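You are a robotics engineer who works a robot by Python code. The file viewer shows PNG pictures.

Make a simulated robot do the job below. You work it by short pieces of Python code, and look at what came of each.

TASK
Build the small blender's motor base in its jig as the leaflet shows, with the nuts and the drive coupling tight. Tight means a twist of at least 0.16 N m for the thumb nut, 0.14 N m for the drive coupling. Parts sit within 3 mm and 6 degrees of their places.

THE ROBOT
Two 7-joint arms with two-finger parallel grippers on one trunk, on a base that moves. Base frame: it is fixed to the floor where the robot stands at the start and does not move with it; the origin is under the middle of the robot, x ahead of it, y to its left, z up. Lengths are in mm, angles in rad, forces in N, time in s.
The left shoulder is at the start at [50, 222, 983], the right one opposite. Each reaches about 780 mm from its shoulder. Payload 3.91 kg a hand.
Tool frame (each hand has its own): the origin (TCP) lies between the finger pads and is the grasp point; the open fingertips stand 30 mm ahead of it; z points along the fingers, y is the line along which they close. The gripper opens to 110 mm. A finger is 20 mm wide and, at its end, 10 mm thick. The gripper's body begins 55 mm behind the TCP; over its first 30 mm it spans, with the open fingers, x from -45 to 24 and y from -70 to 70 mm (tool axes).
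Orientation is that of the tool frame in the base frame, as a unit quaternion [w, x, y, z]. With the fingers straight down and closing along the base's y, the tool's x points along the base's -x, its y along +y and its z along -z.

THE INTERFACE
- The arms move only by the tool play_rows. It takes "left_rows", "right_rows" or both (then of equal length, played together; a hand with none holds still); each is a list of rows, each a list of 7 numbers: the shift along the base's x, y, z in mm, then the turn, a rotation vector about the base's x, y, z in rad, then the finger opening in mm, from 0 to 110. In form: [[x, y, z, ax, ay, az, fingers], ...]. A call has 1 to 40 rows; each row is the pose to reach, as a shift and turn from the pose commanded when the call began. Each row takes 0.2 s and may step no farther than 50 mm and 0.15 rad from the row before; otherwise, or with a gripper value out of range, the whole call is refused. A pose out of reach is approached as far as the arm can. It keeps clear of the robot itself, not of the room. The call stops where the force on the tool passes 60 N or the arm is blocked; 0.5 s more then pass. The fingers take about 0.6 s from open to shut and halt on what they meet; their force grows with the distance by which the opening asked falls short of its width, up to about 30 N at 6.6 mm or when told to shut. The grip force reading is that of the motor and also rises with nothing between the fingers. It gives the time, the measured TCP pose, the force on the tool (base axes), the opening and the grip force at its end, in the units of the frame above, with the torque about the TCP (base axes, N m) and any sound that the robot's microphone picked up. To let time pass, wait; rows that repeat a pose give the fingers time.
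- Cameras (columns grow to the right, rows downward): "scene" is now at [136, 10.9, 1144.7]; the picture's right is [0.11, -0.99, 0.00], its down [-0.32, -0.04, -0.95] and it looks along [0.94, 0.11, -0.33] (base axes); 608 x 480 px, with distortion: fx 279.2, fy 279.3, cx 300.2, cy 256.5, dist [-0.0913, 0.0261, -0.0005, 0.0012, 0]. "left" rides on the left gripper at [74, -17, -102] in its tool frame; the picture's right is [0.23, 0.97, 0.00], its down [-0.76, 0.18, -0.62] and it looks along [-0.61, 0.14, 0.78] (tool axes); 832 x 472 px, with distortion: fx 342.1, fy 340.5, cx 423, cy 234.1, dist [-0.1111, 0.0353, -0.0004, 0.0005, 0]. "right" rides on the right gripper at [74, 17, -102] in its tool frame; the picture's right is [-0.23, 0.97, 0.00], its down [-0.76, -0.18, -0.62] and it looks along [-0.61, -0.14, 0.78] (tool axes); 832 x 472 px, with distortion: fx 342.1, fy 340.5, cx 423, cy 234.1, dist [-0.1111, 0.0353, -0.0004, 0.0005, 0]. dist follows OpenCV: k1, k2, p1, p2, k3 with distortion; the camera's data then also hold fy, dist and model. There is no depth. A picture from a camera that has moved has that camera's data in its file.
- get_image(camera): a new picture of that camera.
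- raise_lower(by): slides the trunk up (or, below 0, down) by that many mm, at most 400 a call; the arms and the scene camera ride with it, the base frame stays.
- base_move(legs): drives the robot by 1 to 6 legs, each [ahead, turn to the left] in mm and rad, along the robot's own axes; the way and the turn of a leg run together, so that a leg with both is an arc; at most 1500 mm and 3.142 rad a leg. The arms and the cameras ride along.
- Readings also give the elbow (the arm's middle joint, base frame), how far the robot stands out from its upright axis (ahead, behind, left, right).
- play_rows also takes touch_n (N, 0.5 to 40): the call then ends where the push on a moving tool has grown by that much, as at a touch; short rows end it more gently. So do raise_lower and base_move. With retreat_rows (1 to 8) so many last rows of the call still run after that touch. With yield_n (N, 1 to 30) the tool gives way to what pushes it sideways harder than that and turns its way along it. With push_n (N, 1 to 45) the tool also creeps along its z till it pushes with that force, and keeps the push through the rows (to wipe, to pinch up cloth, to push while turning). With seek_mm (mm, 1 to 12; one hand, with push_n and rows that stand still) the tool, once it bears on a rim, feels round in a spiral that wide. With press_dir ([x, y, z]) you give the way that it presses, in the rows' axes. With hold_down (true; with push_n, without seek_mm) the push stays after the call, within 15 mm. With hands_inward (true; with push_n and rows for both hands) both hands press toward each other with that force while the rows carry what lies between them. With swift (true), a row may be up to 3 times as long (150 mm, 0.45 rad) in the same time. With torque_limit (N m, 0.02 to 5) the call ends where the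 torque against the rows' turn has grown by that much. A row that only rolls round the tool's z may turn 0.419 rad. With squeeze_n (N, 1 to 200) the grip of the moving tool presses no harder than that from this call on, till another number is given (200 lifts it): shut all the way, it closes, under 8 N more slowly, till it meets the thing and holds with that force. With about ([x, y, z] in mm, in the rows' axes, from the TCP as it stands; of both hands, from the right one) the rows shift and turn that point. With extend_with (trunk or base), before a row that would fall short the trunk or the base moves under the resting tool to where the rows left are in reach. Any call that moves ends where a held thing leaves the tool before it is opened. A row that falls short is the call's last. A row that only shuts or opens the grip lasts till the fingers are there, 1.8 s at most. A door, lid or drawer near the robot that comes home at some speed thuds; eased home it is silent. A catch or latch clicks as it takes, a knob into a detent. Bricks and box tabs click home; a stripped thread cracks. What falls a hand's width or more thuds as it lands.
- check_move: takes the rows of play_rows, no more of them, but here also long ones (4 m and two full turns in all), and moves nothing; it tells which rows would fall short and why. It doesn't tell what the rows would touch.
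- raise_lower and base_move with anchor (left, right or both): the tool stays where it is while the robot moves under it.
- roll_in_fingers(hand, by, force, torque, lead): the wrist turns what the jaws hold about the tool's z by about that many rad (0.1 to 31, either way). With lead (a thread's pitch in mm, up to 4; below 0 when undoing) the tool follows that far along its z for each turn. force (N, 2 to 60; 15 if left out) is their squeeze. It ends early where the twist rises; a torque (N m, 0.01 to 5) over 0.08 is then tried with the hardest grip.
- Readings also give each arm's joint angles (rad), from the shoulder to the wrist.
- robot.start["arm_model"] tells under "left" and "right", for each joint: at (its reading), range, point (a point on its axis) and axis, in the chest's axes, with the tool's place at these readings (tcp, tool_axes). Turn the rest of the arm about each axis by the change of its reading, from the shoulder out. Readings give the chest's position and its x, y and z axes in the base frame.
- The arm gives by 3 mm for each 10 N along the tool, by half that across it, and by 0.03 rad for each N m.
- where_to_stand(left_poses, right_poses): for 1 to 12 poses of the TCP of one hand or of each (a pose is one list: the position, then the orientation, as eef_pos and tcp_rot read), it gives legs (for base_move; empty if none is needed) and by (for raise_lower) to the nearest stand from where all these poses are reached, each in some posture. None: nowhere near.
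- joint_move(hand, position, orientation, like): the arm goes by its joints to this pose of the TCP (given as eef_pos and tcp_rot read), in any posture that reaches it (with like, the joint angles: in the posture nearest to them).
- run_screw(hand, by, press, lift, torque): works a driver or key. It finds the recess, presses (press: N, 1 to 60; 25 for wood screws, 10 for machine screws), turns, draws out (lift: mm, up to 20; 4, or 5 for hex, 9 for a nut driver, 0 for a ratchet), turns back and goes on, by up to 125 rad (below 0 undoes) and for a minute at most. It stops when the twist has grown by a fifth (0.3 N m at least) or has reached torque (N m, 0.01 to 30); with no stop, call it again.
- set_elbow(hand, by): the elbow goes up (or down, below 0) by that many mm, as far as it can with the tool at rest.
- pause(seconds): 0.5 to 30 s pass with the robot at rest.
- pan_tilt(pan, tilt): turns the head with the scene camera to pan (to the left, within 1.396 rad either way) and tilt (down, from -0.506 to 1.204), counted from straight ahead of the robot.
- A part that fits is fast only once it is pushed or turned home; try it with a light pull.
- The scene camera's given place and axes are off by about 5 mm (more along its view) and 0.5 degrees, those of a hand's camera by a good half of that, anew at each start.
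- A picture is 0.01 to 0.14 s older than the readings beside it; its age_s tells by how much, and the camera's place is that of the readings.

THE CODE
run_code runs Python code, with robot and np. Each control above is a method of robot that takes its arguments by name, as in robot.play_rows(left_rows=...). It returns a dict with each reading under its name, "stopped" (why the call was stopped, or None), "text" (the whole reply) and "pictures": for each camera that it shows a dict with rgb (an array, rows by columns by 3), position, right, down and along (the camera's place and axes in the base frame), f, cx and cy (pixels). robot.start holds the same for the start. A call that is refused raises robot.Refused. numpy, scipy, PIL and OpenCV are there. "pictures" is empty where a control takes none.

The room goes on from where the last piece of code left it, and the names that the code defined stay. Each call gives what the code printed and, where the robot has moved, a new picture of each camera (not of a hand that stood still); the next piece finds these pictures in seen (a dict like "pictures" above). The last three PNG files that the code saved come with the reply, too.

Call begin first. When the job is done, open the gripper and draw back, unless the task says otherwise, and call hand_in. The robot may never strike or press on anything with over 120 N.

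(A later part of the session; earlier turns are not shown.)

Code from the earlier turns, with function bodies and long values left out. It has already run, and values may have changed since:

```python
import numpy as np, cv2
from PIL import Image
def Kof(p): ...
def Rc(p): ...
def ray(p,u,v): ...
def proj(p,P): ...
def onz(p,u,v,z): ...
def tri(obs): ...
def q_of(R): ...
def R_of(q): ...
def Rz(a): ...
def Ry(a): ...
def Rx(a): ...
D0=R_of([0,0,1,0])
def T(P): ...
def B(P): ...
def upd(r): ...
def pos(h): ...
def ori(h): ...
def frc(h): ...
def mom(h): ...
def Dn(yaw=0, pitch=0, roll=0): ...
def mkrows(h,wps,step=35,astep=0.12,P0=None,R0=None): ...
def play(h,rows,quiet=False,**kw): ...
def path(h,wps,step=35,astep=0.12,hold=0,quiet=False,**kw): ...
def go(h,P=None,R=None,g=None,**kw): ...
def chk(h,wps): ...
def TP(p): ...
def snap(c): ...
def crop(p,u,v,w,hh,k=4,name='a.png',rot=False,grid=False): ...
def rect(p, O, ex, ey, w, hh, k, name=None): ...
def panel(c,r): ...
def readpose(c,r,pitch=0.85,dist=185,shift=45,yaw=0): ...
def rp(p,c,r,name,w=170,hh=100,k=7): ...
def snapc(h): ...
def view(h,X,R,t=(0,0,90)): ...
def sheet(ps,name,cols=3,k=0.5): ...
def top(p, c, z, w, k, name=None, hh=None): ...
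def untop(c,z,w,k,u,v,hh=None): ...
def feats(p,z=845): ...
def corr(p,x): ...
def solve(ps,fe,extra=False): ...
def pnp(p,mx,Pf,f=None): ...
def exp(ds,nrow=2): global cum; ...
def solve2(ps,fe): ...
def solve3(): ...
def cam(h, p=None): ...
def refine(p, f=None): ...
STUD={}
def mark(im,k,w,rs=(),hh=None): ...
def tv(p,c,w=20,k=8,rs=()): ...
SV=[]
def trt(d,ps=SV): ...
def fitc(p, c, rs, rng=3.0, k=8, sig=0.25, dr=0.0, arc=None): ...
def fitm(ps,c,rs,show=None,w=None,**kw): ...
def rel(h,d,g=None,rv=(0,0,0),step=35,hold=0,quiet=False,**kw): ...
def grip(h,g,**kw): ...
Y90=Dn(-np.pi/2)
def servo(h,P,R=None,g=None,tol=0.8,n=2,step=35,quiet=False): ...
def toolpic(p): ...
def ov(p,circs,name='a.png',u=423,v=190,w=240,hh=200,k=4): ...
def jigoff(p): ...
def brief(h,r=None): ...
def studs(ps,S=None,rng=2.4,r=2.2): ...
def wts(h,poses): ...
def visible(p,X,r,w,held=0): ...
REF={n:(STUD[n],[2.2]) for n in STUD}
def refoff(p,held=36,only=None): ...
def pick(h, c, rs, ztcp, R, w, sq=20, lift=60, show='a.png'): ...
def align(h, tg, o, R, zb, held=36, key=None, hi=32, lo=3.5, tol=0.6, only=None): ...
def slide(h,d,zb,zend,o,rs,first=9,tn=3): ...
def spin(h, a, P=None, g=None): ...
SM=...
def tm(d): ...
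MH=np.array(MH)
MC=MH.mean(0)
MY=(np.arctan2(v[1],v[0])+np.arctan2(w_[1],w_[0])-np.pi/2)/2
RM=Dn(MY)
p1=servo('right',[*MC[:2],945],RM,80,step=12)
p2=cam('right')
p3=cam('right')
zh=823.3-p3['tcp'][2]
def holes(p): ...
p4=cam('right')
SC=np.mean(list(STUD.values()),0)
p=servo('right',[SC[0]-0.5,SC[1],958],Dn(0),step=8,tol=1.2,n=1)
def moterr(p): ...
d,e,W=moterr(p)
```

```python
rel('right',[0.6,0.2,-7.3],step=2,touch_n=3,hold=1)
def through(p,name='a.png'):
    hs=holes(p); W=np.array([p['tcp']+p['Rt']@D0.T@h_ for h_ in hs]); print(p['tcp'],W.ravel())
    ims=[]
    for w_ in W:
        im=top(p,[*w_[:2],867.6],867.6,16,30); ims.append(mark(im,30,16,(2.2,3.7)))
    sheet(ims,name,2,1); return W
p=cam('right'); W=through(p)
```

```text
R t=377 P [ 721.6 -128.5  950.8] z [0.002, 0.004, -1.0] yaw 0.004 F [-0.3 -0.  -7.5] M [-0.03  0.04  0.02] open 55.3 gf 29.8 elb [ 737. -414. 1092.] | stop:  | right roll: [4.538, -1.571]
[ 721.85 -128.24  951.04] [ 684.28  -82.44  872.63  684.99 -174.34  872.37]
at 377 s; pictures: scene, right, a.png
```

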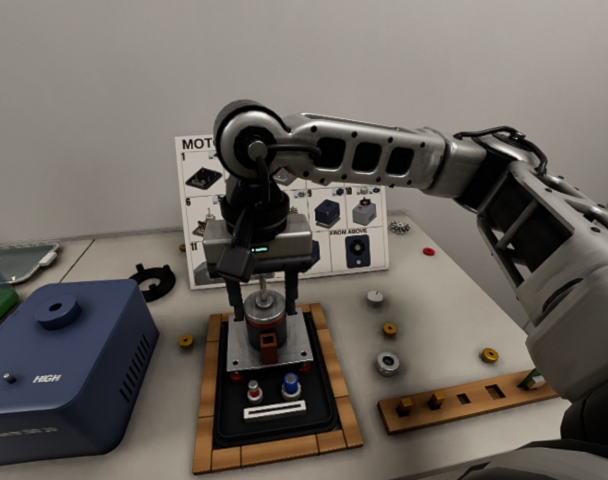

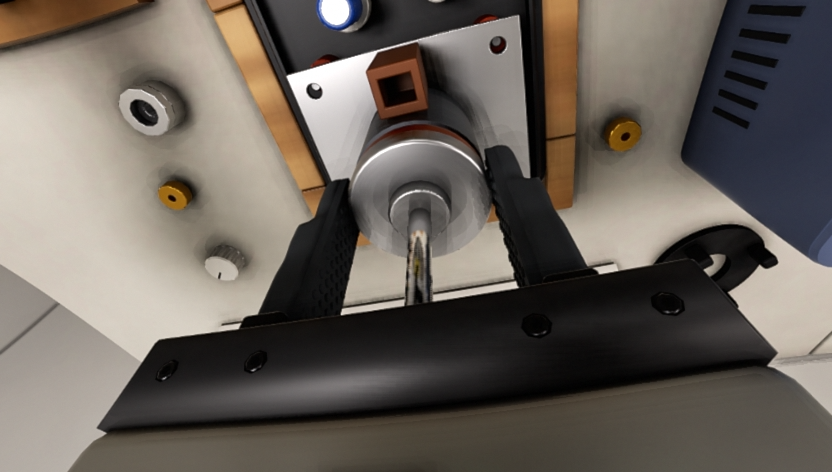

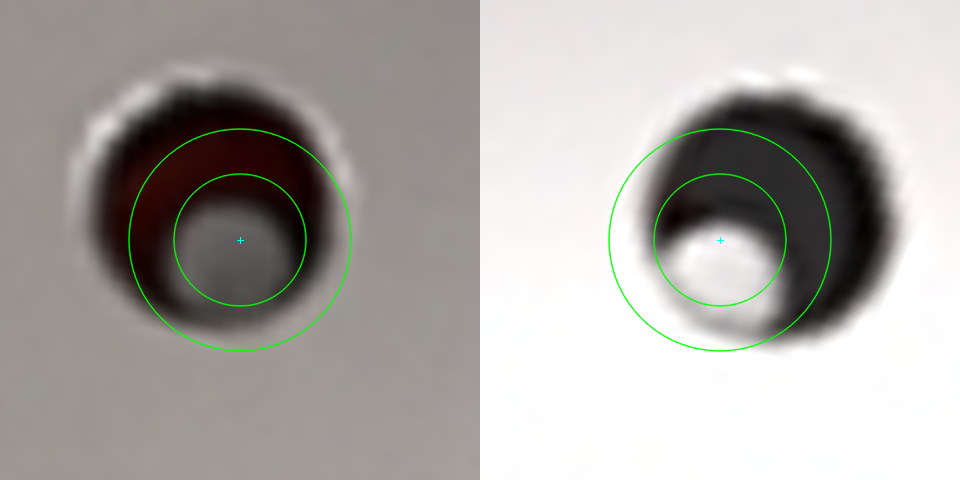

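```python
rel('right',[-0.9,0,0],rv=(0,0,-0.005),hold=2)
p=cam('right'); W=through(p)
```

```text
R t=378 P [ 720.3 -128.5  950.5] z [0.0, 0.0, -1.0] yaw -0.006 F [ 0.2 -0.5 -7.9] M [0.02 0.04 0.04] open 55.3 gf 30.2 elb [ 737. -414. 1092.] | stop:  | right roll: [4.538, -1.571]
[ 720.8  -127.85  951.3 ] [ 683.44  -81.95  872.84  683.36 -173.95  872.79]
at 378 s; pictures: scene, a.png
```

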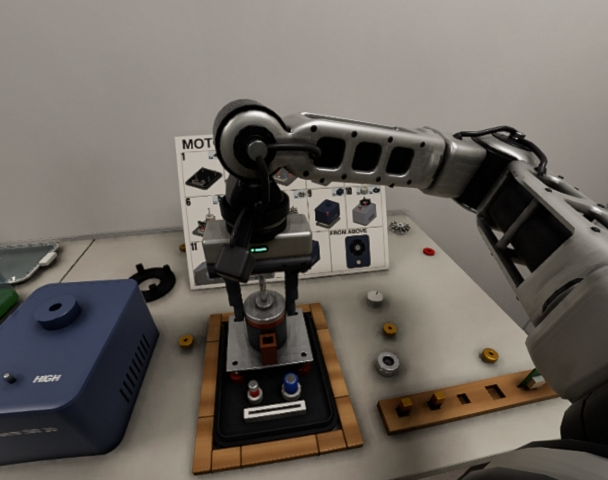

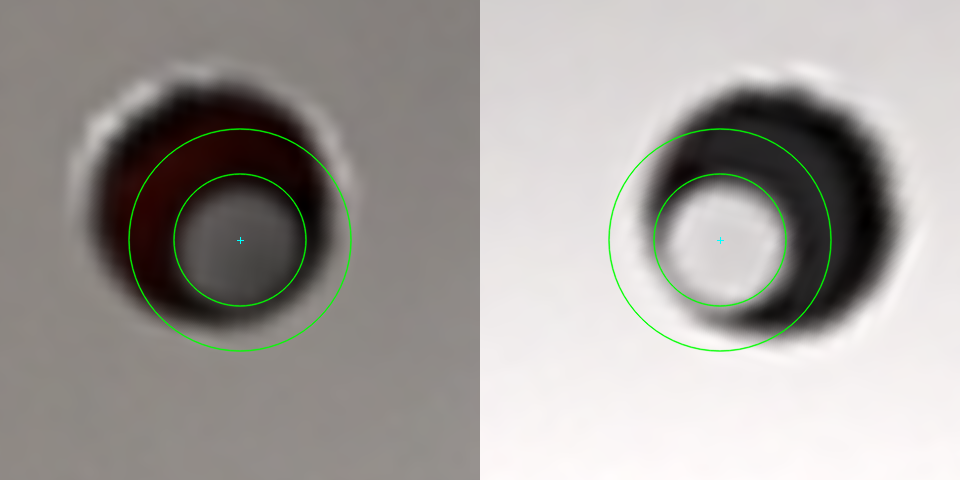

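```python
r=rel('right',[0,0,-26],step=1.2,touch_n=5)
p=cam('right'); print(p['tcp'],'plate bottom',p['tcp'][2]-81.5,holes(p))
r=upd(robot.pause(seconds=0.5)); brief('right')
```

```text
R t=382 P [ 722.5 -128.1  936.2] z [-0.002, 0.004, -1.0] yaw -0.006 F [-0.3  0.2 -6.2] M [ 0.07  0.11 -0.01] open 55.3 gf 29.9 elb [ 739. -413. 1083.] | stop: stopped in row 16 (right hand): the force on the tool changed by as much as was asked | right roll: [4.363, -1.571]
[ 722.57 -127.63  936.44] plate bottom 854.9411069095815 [[-37.2   45.6  -78.45]
 [-37.6  -46.   -78.45]]
R t=382 P [ 721.3 -128.2  934.9] z [0.004, 0.002, -1.0] yaw -0.006 F [-0.2 -0.1 -7.5] M [-0.   -0.05  0.01] open 55.3 gf 29.9 elb [ 739. -411. 1081.] | stop:  |
at 382 s; pictures: scene, right
```

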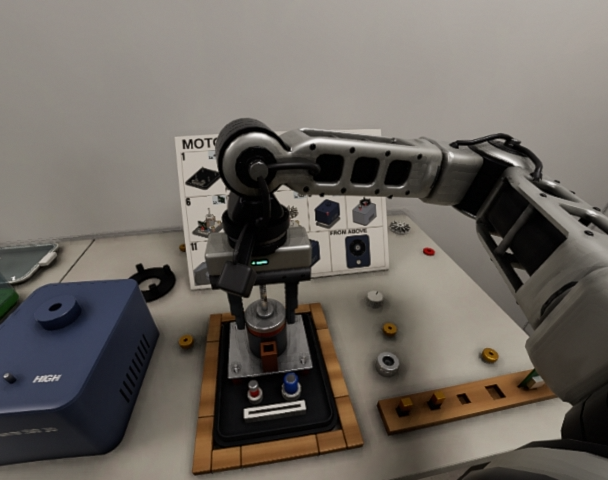

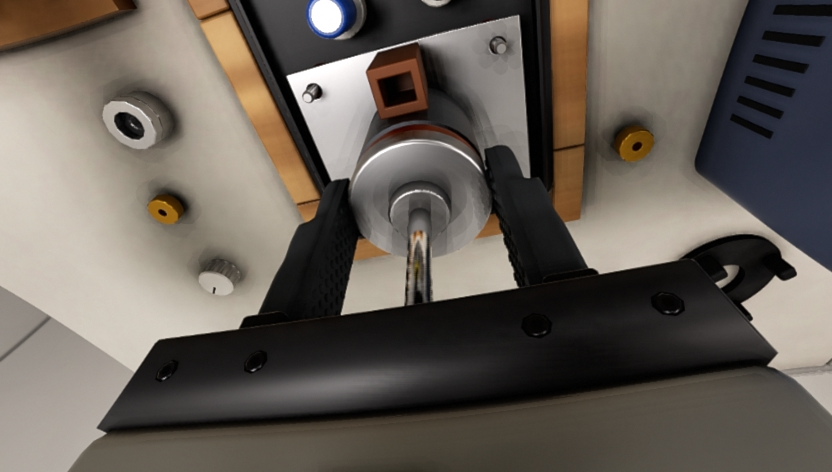

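```python
r=rel('right',[-0.3,0,-10],step=1,touch_n=9)
p=cam('right'); print(p['tcp'],'plate bottom',p['tcp'][2]-81.5,holes(p))
r=upd(robot.pause(seconds=0.5)); brief('right')
```

```text
R t=384 P [ 720.9 -127.7  932.1] z [0.0, 0.0, -1.0] yaw -0.004 F [-0.3  0.4 -5.6] M [-0.02  0.12 -0.04] open 55.3 gf 30.1 elb [ 739. -413. 1078.] | stop: stopped in row 10 (right hand): the force on the tool changed by as much as was asked | right roll: [4.363, -1.571]
[ 721.33 -128.11  932.15] plate bottom 850.6461394742347 [[-37.7   45.6  -78.45]
 [-37.5  -46.2  -78.45]]
R t=385 P [ 721.9 -128.3  931.5] z [-0.004, 0.002, -1.0] yaw -0.006 F [-1.1  1.3 -5.8] M [-0.    0.13 -0.04] open 55.3 gf 29.9 elb [ 742. -414. 1080.] | stop:  |
at 385 s; pictures: scene, right
```

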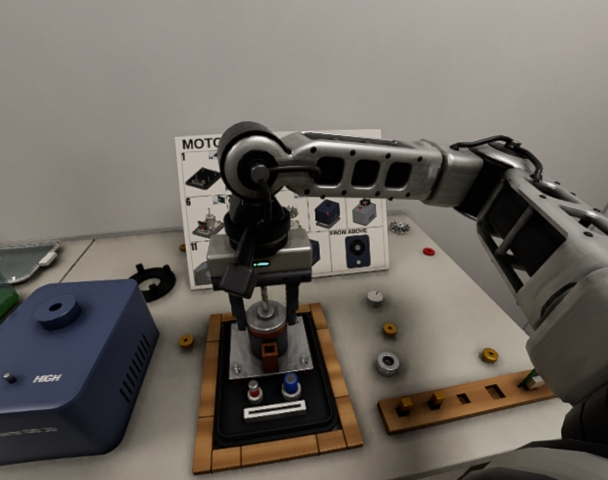

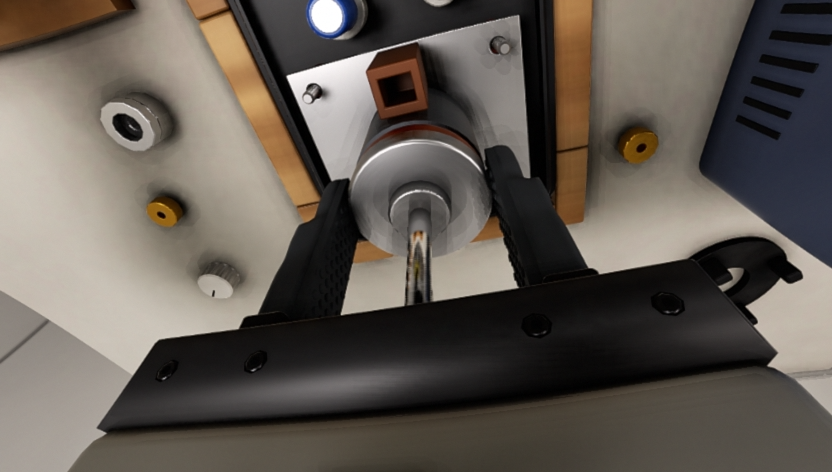

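```python
r=rel('right',[0,0,-2.5],step=0.5,hold=3)
p=cam('right'); print(p['tcp'],'plate bottom',p['tcp'][2]-81.5,holes(p))
if frc('right')[2]>-2.5:
    grip('right',76); rel('right',[0,0,100],step=10,hold=1)
    SN=[cam('right')]
    for P,R in[([722,-128,1030],Y90),([722,-128,1030],Dn(-3.0))]:
        go('right',P,R,110,hold=2,quiet=True); SN.append(cam('right'))
    sheet([top(p,SC,853.3,150,3) for p in SN],'a.png',3,1)
```

```text
R t=387 P [ 721.9 -128.1  931.3] z [-0.002, 0.0, -1.0] yaw -0.006 F [0.8 0.  2. ] M [-0.14  0.27  0.  ] open 55.3 gf 30.1 elb [ 739. -413. 1084.] | stop:  | right roll: [4.363, -1.571]
[ 721.99 -127.84  931.6 ] plate bottom 850.0986199101108 [[-37.5   45.5  -78.45]
 [-37.5  -46.   -78.45]]
R t=388 P [ 722.1 -128.1  931.5] z [-0.004, 0.0, -1.0] yaw -0.006 F [ 0.6 -1.3 -0.2] M [ 0.01 -0.04  0.03] open 75.7 gf 0.0 elb [ 739. -413. 1084.] | stop:  | right roll: [4.363, -1.571]
R t=391 P [ 721.2 -127.2 1030.1] z [0.004, -0.0, -1.0] yaw -0.008 F [0.2 0.2 0.1] M [-0.03 -0.01 -0.02] open 75.7 gf 0.1 elb [ 732. -406. 1145.] | stop:  | right roll: [4.887, -1.571]
at 397 s; pictures: scene, right, a.png
```

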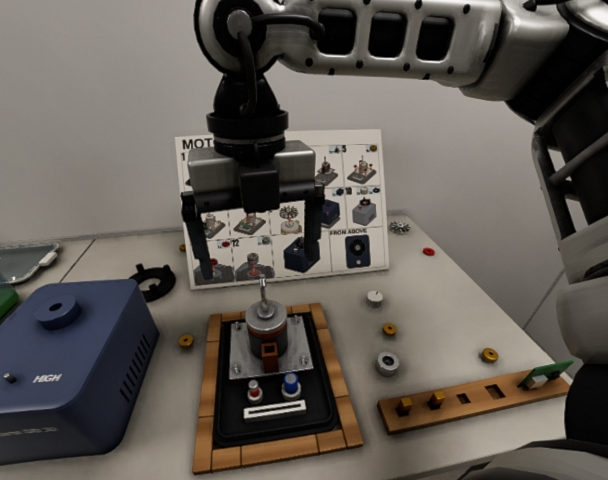

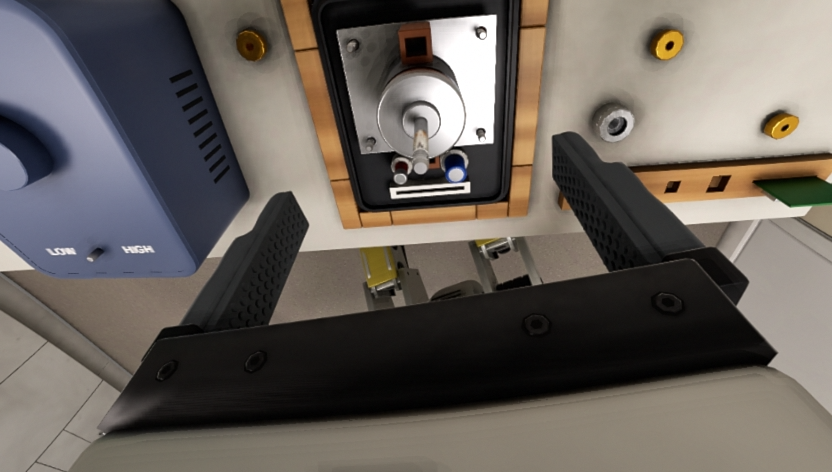

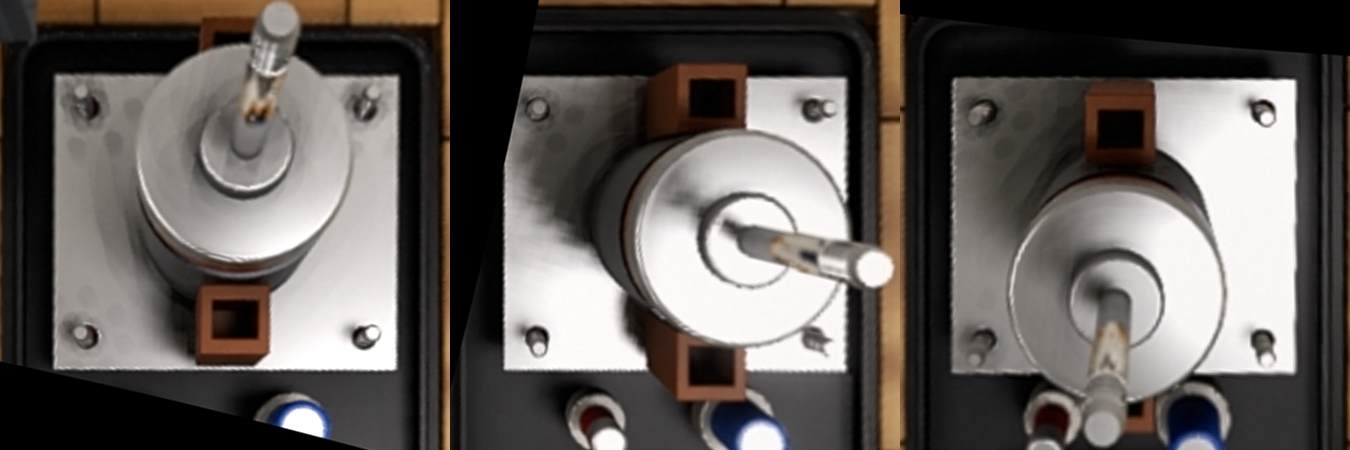

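```python
go('right',[640,-260,1040],Dn(-np.pi/2-0.15),30,quiet=True)
upd(robot.pan_tilt(pan=-0.9,tilt=0.25))
ims=[]
def gridim(im,k,x0,y0,step=20):
    im=np.ascontiguousarray(im)
    for a in range(-200,201,step):
        u=int((a-x0)*k); v=int((a-y0)*k)
        if 0<=u<im.shape[1]: cv2.line(im,(u,0),(u,im.shape[0]),(0,160,0),1); cv2.putText(im,str(a),(u+2,12),0,.4,(255,255,0),1)
        if 0<=v<im.shape[0]: cv2.line(im,(0,v),(im.shape[1],v),(0,160,0),1); cv2.putText(im,str(a),(2,v-2),0,.4,(255,255,0),1)
    return im
sp=snap('scene'); a0=np.arctan2(*(pos('right')-sp['position'])[[1,0]]); print(sp['position'],a0)
go('right',[640,-290,1100],Dn(-0.67-np.pi/2),hold=2); sp=snap('scene'); R=ori('right'); P=pos('right')
ims.append(gridim(rect(sp,P+R@[120,0,-180],-R[:,0],R[:,2],200,220,3),3,-120,-180))
go('right',[640,-290,1100],Dn(-0.67-np.pi),hold=2); sp=snap('scene'); R=ori('right'); P=pos('right')
ims.append(gridim(rect(sp,P+R@[0,-100,-180],R[:,1],R[:,2],200,220,3),3,-100,-180))
sheet(ims,'a.png',2,1)
p=cam('right'); R=p['Rt']
im=rect(p,p['tcp']+R@[10,-50,-40],R[:,1],R[:,2],100,80,10); Image.fromarray(gridim(np.clip(im*2.5,0,255).astype(np.uint8),10,-50,-40,10)).save('b.png')
```

```text
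[ 448.79 -160.51 1235.9 ] -0.48347835745501405
R t=402 P [ 641.1 -291.2 1100.8] z [0.002, 0.005, -1.0] yaw -2.244 F [1.  0.6 0.2] M [0.   0.01 0.  ] open 30.0 gf 0.1 elb [ 628. -543. 1150.] | stop:  | right roll: [2.443, -3.665]
R t=406 P [ 640.  -288.9 1098.7] z [0.002, -0.001, -1.0] yaw 2.472 F [ 0.7  0.6 -1. ] M [-0.01  0.    0.03] open 30.0 gf 0.0 elb [ 618. -547. 1164.] | stop:  | right roll: [0.873, -5.236]
at 406 s; pictures: scene, right, a.png, b.png
```

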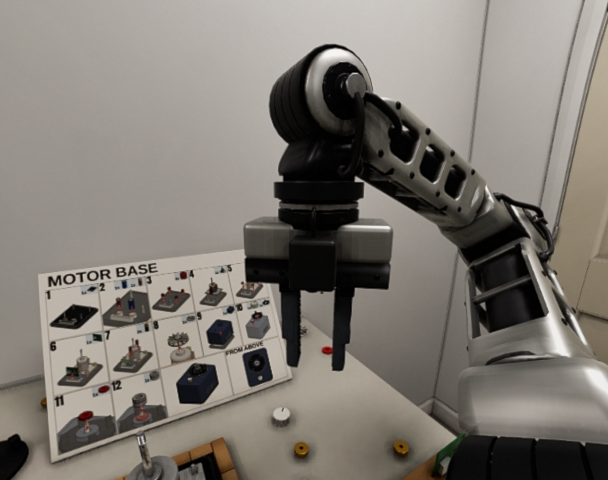

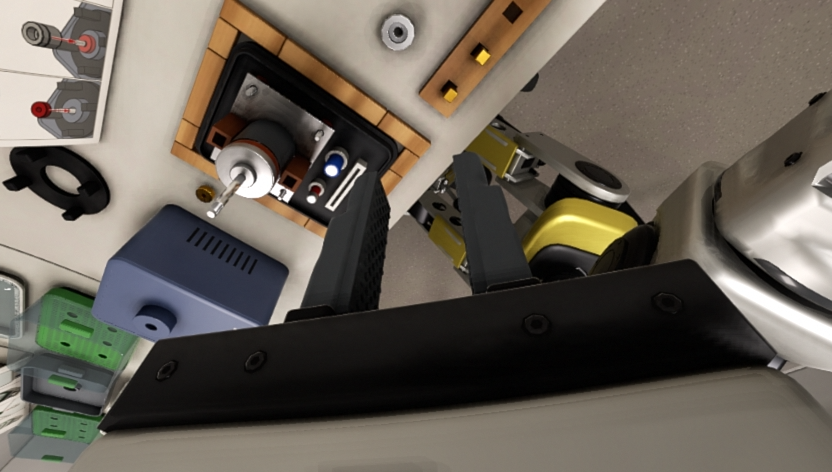

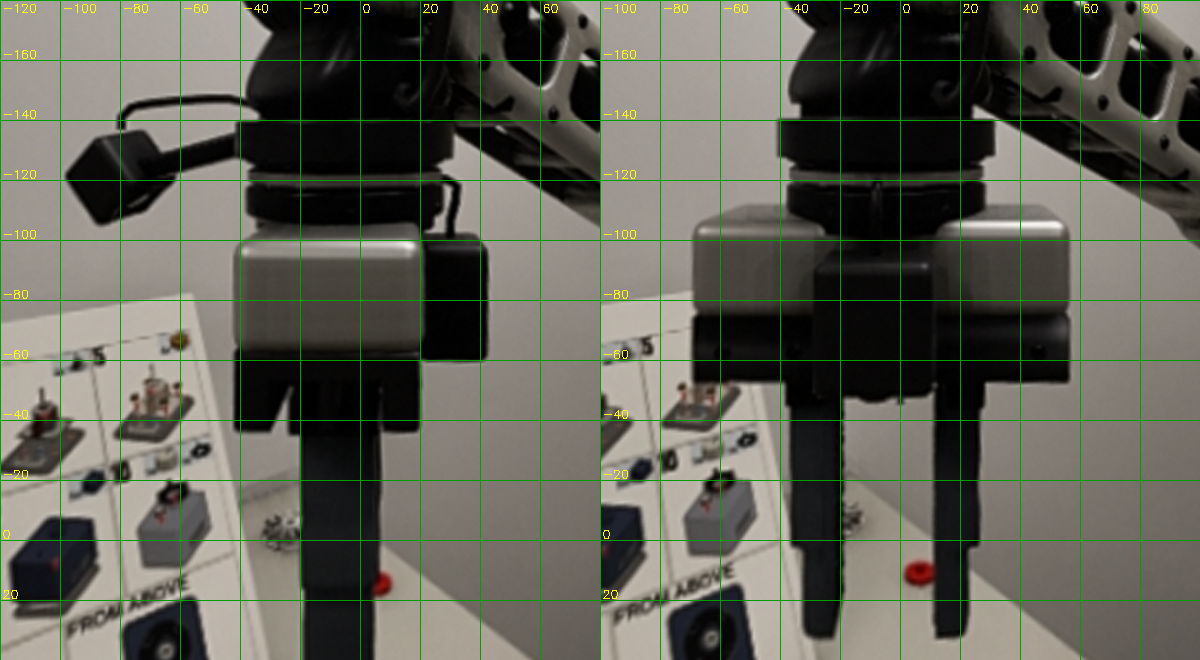

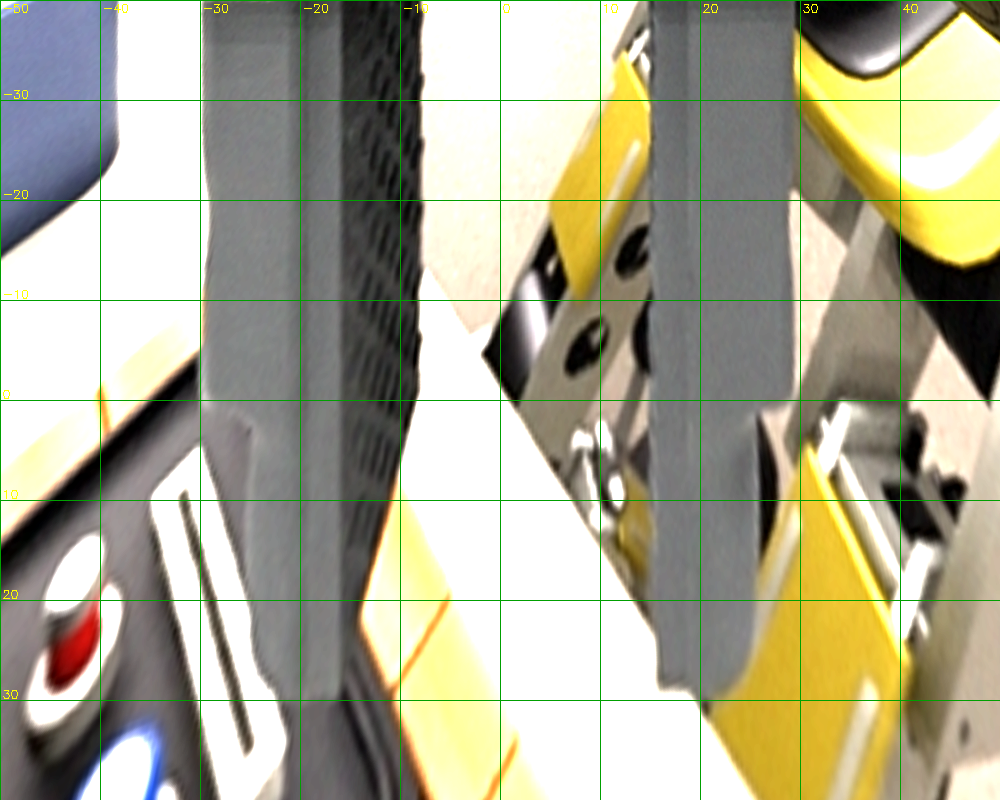

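```python
upd(robot.pan_tilt(pan=-0.45,tilt=0.7))
go('right',[700,-330,1030],Dn(-2.2),40,quiet=True)
go('right',[739,-330,950],Dn(-0.9),40,quiet=True)
p1=servo('right',[739,-330,895],Dn(-0.9),40,tol=1.2)
c=np.array([738,-330,830.5])
print(fitc(p1,c,[11.5],dr=1.5),fitc(p1,c,[3.0],dr=.9))
c,cs,e=fitm([SV[2],SV[4],SV[5],SM[4],SN[2],p1],c,[3.0,11.5],'a.png');print(c,e)
YM={n:np.arctan2(*(SC-STUD[n])[[1,0]]) for n in STUD}; print(YM)
for n,ys in dict(FL=[-0.88+.7,-0.88-.7],BL=[-2.26+.7,-2.26-.7],FR=[0.18,1.58],BR=[-2,-3.3,-4.72]).items():
    print(n,end=' '); chk('right',[([739,-330,1040],Dn(-0.9)),([*STUD[n][:2],1040],Dn(ys[0])),([*STUD[n][:2],885],None)]+[(None,Dn(y)) for y in ys[1:]]) if 0 else None
    rows=[]; P0=pos('right'); y0=-0.9
    for P,y in [([739,-330,1040],-0.9),([*STUD[n][:2],1040],ys[0]),([*STUD[n][:2],885],ys[0])]+[([*STUD[n][:2],885],y) for y in ys[1:]]:
        rows.append([*map(float,B(np.array(P)-P0)),0,0,float(y-y0),40])
    print(robot.check_move(right_rows=rows)['text'])
```

```text
right at [ 739.39 -329.06  894.62] err [ 0.39  0.94 -0.38] rot [1. 0. 2.] it 0 stop None
(array([ 739.1, -329.9,  830.5]), np.float64(-0.6000000000000005)) (array([ 739.2, -330.4,  830.5]), np.float64(0.15000000000000024))
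[ 738.6  -330.11  832.6 ] [[-0.2, 0.4], [0.7, 0.1], [0.2, 0.2], [-0.4, 0.1], [-0.7, 0.2], [-1.0, 1.0]]
{'FL': np.float64(-0.880883232966163), 'FR': np.float64(0.8819478946772646), 'BL': np.float64(-2.2596447589125286), 'BR': np.float64(2.2607094206236305)}
FL every row is in reach
BL every row is in reach
FR every row is in reach
BR every row is in reach
at 414 s; pictures: scene, right, a.png
```

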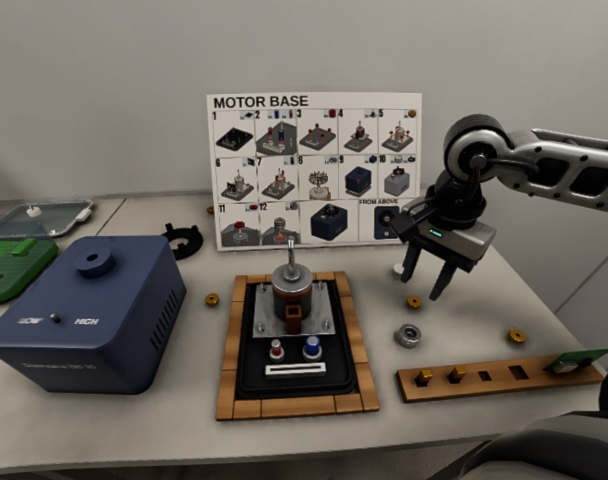

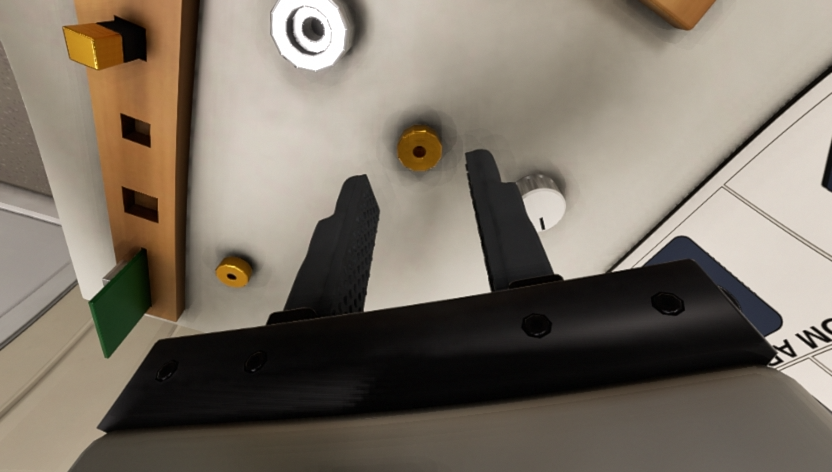

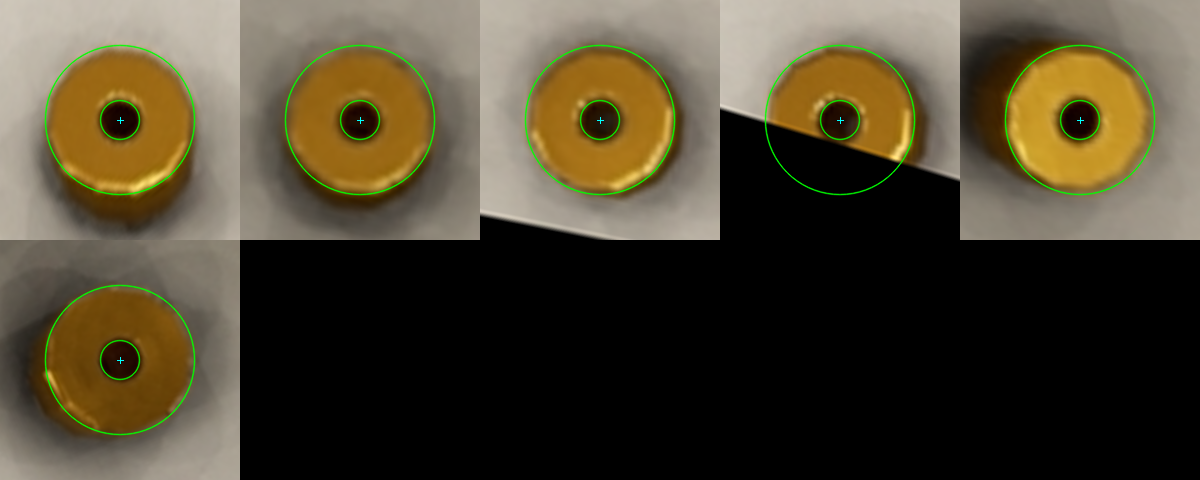

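```python
import time; t0=time.time()
NR=[3.1,10.8]
oN=pick('right',np.array([738.9,-330.2,830.5]),NR,852.7,Dn(-0.9),36,sq=25,lift=70)
print(time.time()-t0)
```

```text
  off [  1.04  -2.1  -22.67] -0.471065650822311
  off [ -0.01   0.13 -22.57] -0.3721897079583414
R t=417 P [ 741.2 -332.9  852.6] z [-0.003, -0.001, -1.0] yaw -0.899 F [-0.1 -1.1  1.2] M [-0.02 -0.01 -0.04] open 20.8 gf 23.8 elb [ 590. -580. 1064.] | stop:  | right roll: [4.014, -1.745]
R t=420 P [ 739.7 -332.9  922.5] z [-0.006, -0.001, -1.0] yaw -0.899 F [ 0.2 -0.4  0.4] M [ 0.01 -0.02  0.  ] open 20.8 gf 23.6 elb [ 594. -579. 1070.] | stop:  | right roll: [4.014, -1.745]
  in hand [  0.    -0.7  -22.47]
16.579180479049683
at 420 s; pictures: scene, right, a.png
```

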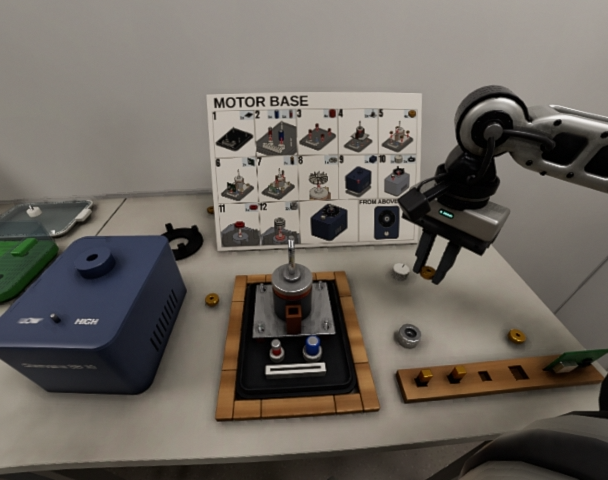

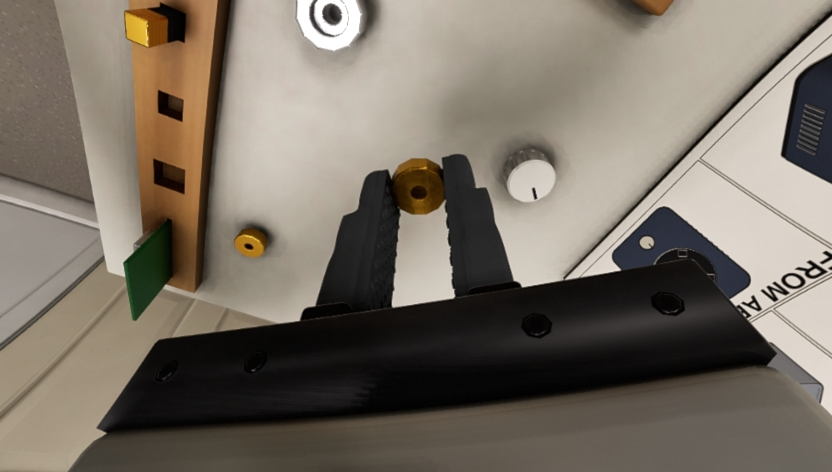

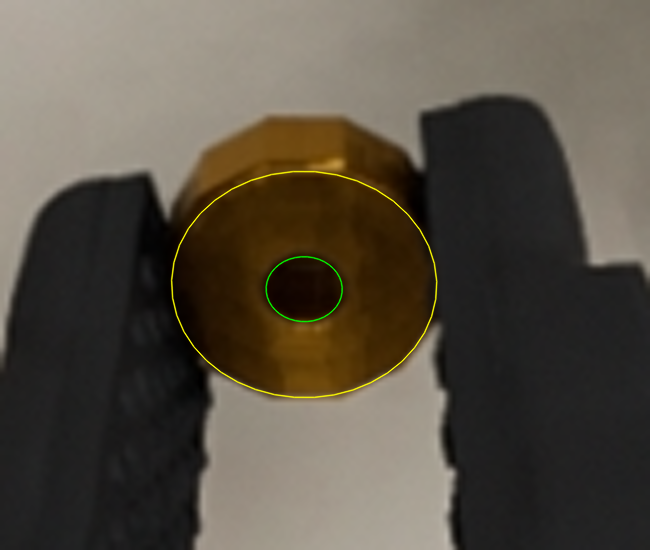

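```python
RN=Dn(-0.88+0.52)
go('right',[739,-330,1045],RN,quiet=True)
go('right',[*STUD['FL'][:2],1045],RN,quiet=True)
go('right',[*STUD['FL'][:2],940],RN,step=8,touch_n=4)
p=cam('right'); ro=refoff(p,33,('cap','fuse')); e=np.median(list(ro.values()),0)
print(fitc(p,STUD['FL'],[2.2],rng=2)-STUD['FL'])
sheet([tv(p,STUD[n]+[*e,0],20,20,(2.2,)) for n in('FL','FR')]+[tv(p,REF['fuse'][0]+[*e,0],20,20,(4.4,5.6))],'a.png',3,1)
```

```text
R t=428 P [686.5 -82.4 938.9] z [-0.001, -0.002, -1.0] yaw -0.360 F [ 0.5 -0.1  0.1] M [ 0.    0.   -0.03] open 20.8 gf 24.2 elb [ 742. -364. 1140.] | stop:  | right roll: [4.363, -2.094]
  refs {'cap': [-0.1, -0.4], 'fuse': [-0.3, -0.3]}
[ 0.  -0.7  0. ]
at 428 s; pictures: scene, right, a.png
```

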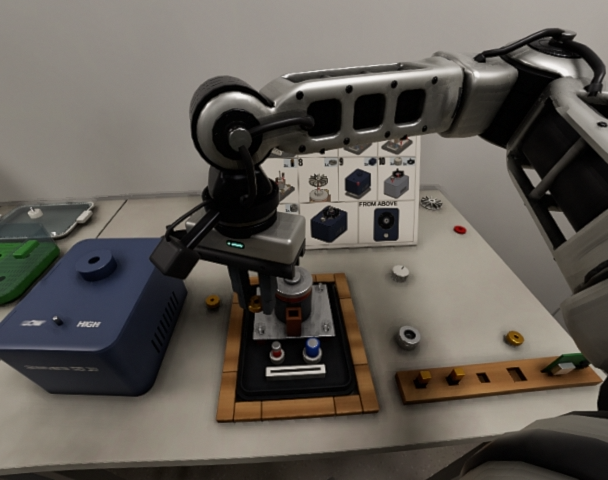

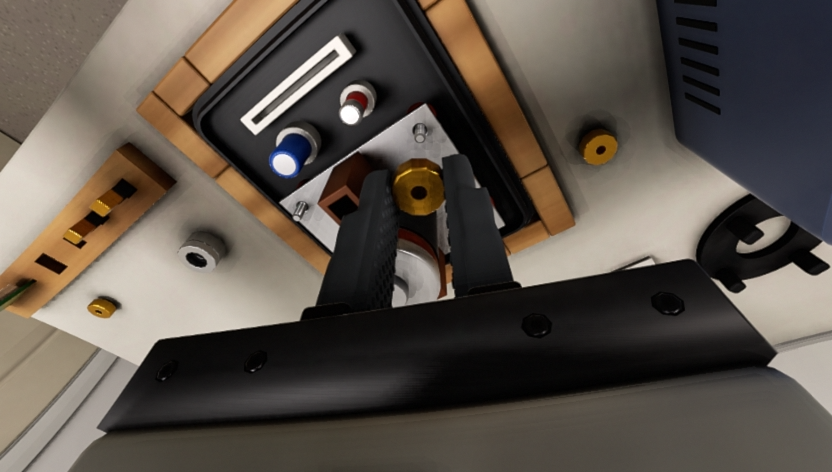

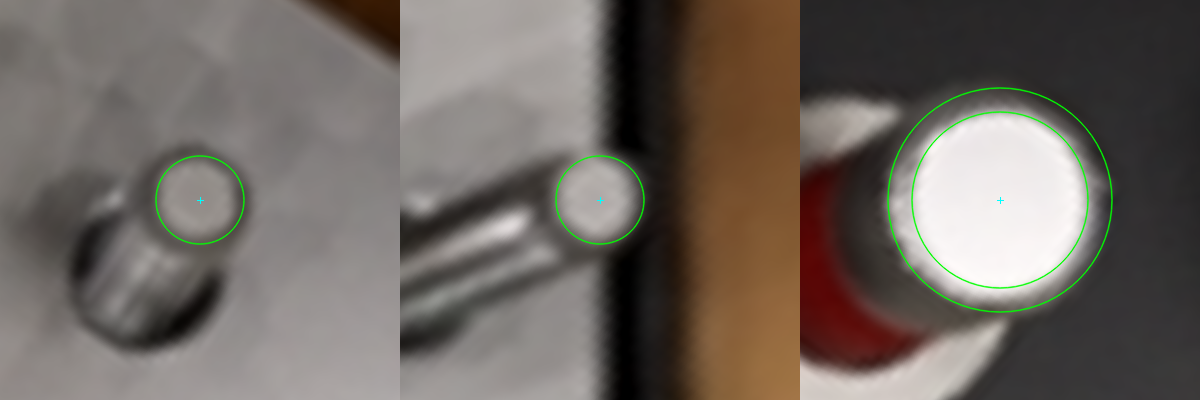

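```python
p,d=align('right',STUD['FL'],oN,RN,32.7,held=33,hi=25,lo=3,only=('cap','fuse'),tol=0.5)
r=rel('right',[d[0]*.5,d[1]*.5,-9],step=0.8,touch_n=2.5)
p=cam('right'); print(p['tcp'],'nut bottom',p['tcp'][2]-32.7,fitc(toolpic(p),oN,NR)); ro=refoff(p,33,('cap','fuse'))
crop(p,423,180,160,130,6,'a.png')
```

```text
right at [684.83 -81.53 926.95] err [ 0.78 -0.23  1.65] rot [-1.  2.  3.] it 0 stop None
  refs {'cap': [0.7, -0.4], 'fuse': [0.5, -0.2]}
  d [-0.11 -0.04]
  refs {'cap': [0.4, -1.6], 'fuse': [0.2, -1.3]}
  d [1.24 0.72] z 3.0858712753646387
  refs {'cap': [0.3, 0.3], 'fuse': [0.0, 0.3]}
  d [-0.14  0.54] z 1.966715448783816
  refs {'cap': [0.3, 0.3], 'fuse': [0.0, 0.3]}
  d [-0.05  0.51] z 1.9684794534388175
  refs {'cap': [0.3, 0.3], 'fuse': [0.0, 0.3]}
  d [-0.06  0.51] z 1.9692032184829031
R t=433 P [685.3 -79.7 901.1] z [-0.001, -0.002, -1.0] yaw -0.360 F [-0.4  0.5 -0.4] M [-0.03 -0.03 -0.01] open 20.8 gf 23.1 elb [ 749. -358. 1128.] | stop: stopped in row 7 (right hand): the force on the tool changed by as much as was asked | right roll: [4.363, -2.094]
[685.36 -79.74 900.39] nut bottom 867.6850485597406 [ -0.1   -0.7  -22.47]
  refs {'cap': [0.8, 0.4], 'fuse': [0.5, 0.6]}
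at 433 s; pictures: scene, right, a.png
```

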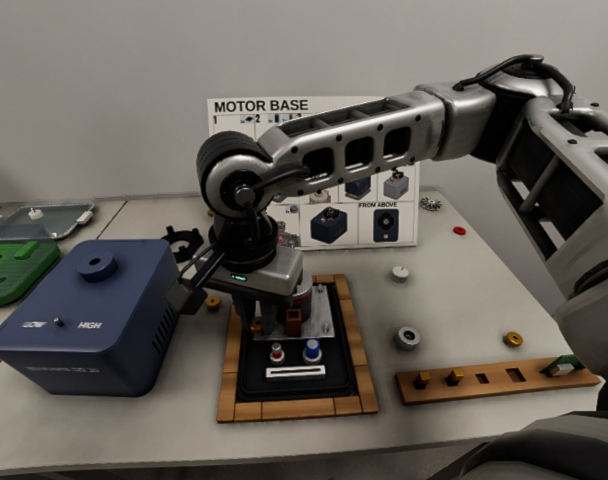

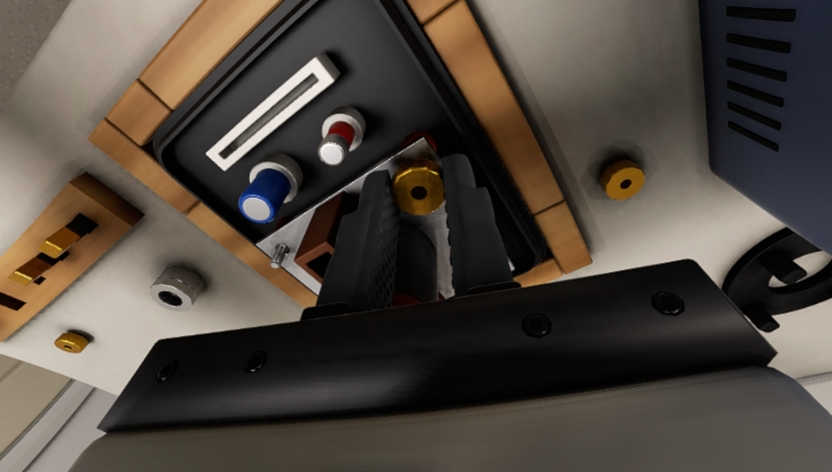

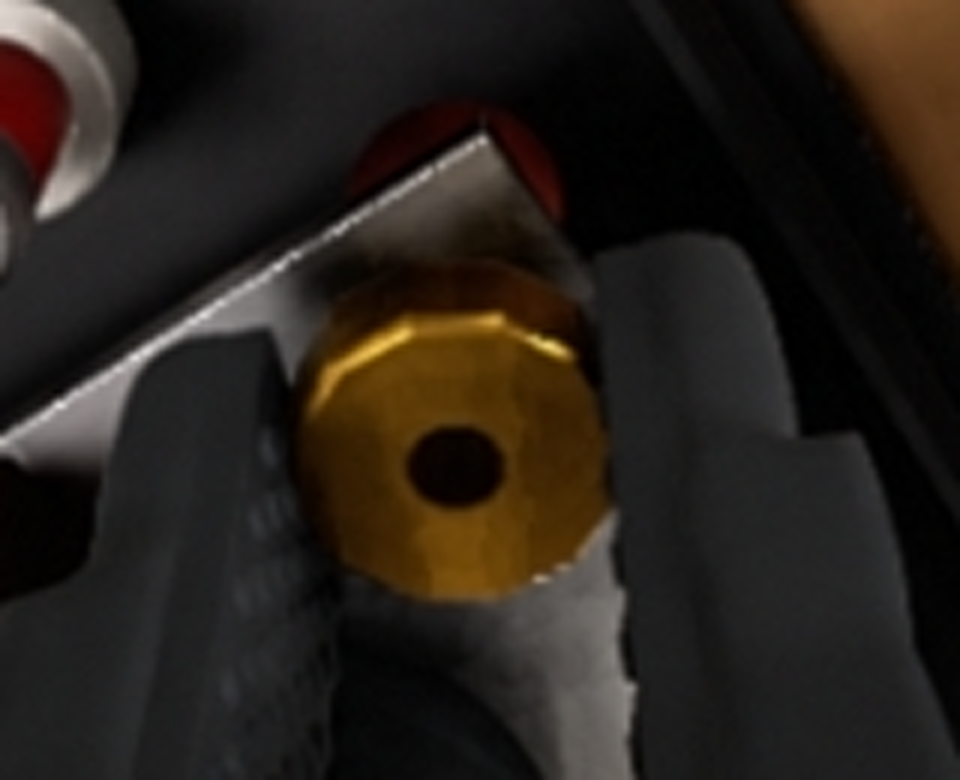

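```python
def nuterr(h,n,o,zb,only=('cap','fuse')):
    p=cam(h); ro=refoff(p,33,only); e=np.median(list(ro.values()),0)
    oo=fitc(toolpic(p),o,NR,rng=2)
    d=STUD[n][:2]+e-(p['tcp']+p['Rt']@D0.T@np.array([oo[0],oo[1],-zb]))[:2]; print('  d',d,'nut bottom %.2f'%(p['tcp'][2]-zb),'in hand',oo); return d,p
r=rel('right',[-0.5,-0.9,0],step=0.4,hold=4,push_n=3)
d,p=nuterr('right','FL',oN,32.7)
```

```text
R t=434 P [682.5 -81.6 899.6] z [0.0, 0.0, -1.0] yaw -0.360 F [0.5 0.2 2.3] M [ 0.   -0.04 -0.02] open 20.6 gf 22.6 elb [ 748. -360. 1127.] | stop:  | right roll: [4.363, -2.094]
  refs {'cap': [-0.6, -0.5], 'fuse': [-1.0, -0.3]}
  d [ 0.61 -0.66] nut bottom 867.89 in hand [ -0.1   -0.8  -22.47]
at 434 s; pictures: scene
```

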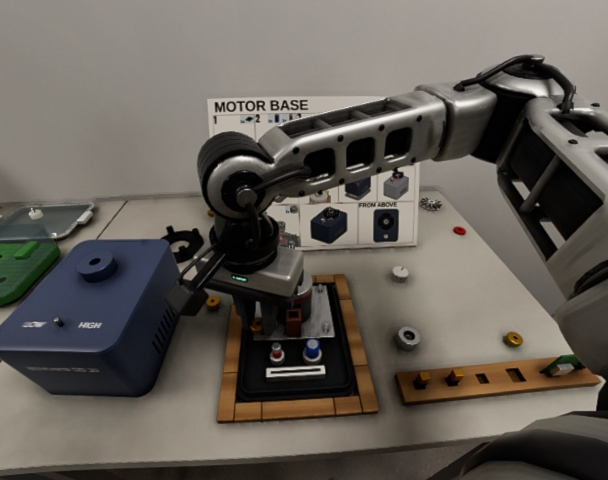

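```python
r=play('right',[[0,0,0,0,0,0,0]]*3,push_n=6,seek_mm=2)
d,p=nuterr('right','FL',oN,32.7)
```

```text
R t=440 P [685.4 -82.6 889.7] z [-0.006, -0.0, -1.0] yaw -0.358 F [-0.7 -0.2  0.2] M [0.01 0.02 0.01] open 20.6 gf 22.1 elb [ 748. -361. 1118.] | stop: stopped in row 3 (right hand): it sank and bears again, or is held from two sides | right roll: [4.363, -2.094] ; the right tool went since the first touch: [2.5, -1.2, -10.3]
  refs {'cap': [0.1, -0.7], 'fuse': [-0.3, -0.5]}
  d [-1.35  0.87] nut bottom 857.09 in hand [ -0.2   -0.8  -22.47]
at 440 s; pictures: scene, right
```

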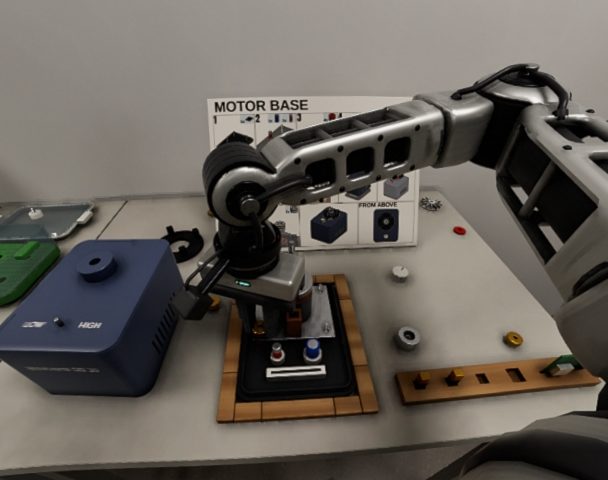

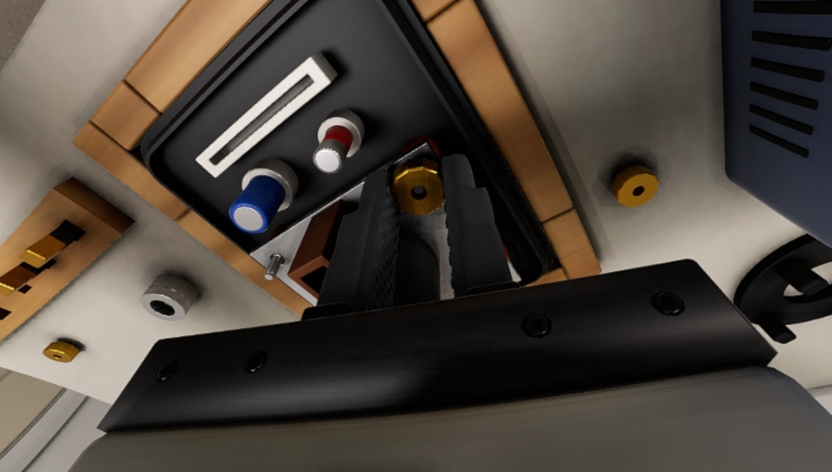

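```python
def yaw(h): R=ori(h); return np.arctan2(-R[0,1],R[1,1])
def wrap(a): return (a+np.pi)%(2*np.pi)-np.pi
def turn(h,a,g,n=4,quiet=True,hold=1,dz=0,**kw):
    rows=[[0,0,dz*i/n,0,0,a*i/n,g] for i in range(1,n+1)]; return play(h,rows+[rows[-1]]*hold,quiet,**kw)
t0=time.time()
r=turn('right',-1.047,0,n=5,push_n=3,torque_limit=0.12,quiet=False)
print(time.time()-t0)
p=cam('right'); a=ov(p,[],None,w=120,hh=110,v=185,k=5)
grip('right',27)
p=cam('right'); b=ov(p,[],None,w=120,hh=110,v=185,k=5); print(p['tcp'],fitc(toolpic(p),oN,NR))
sheet([a,b],'a.png',2,1)
```

```text
R t=441 P [683.8 -83.8 889.5] z [-0.006, 0.0, -1.0] yaw -1.407 F [-2.1 -3.1  2.9] M [-0.   -0.01  0.03] open 20.6 gf 22.2 elb [ 746. -363. 1123.] | stop:  | right roll: [3.316, -3.142]
3.1681885719299316
R t=442 P [683.8 -83.8 889.6] z [-0.006, 0.003, -1.0] yaw -1.411 F [-0.5  0.3  1. ] M [0.03 0.02 0.04] open 26.8 gf 0.1 elb [ 750. -367. 1123.] | stop:  | right roll: [3.142, -3.142]
[683.84 -83.95 890.08] [ -0.3   -1.2  -22.47]
at 442 s; pictures: scene, right, a.png
```

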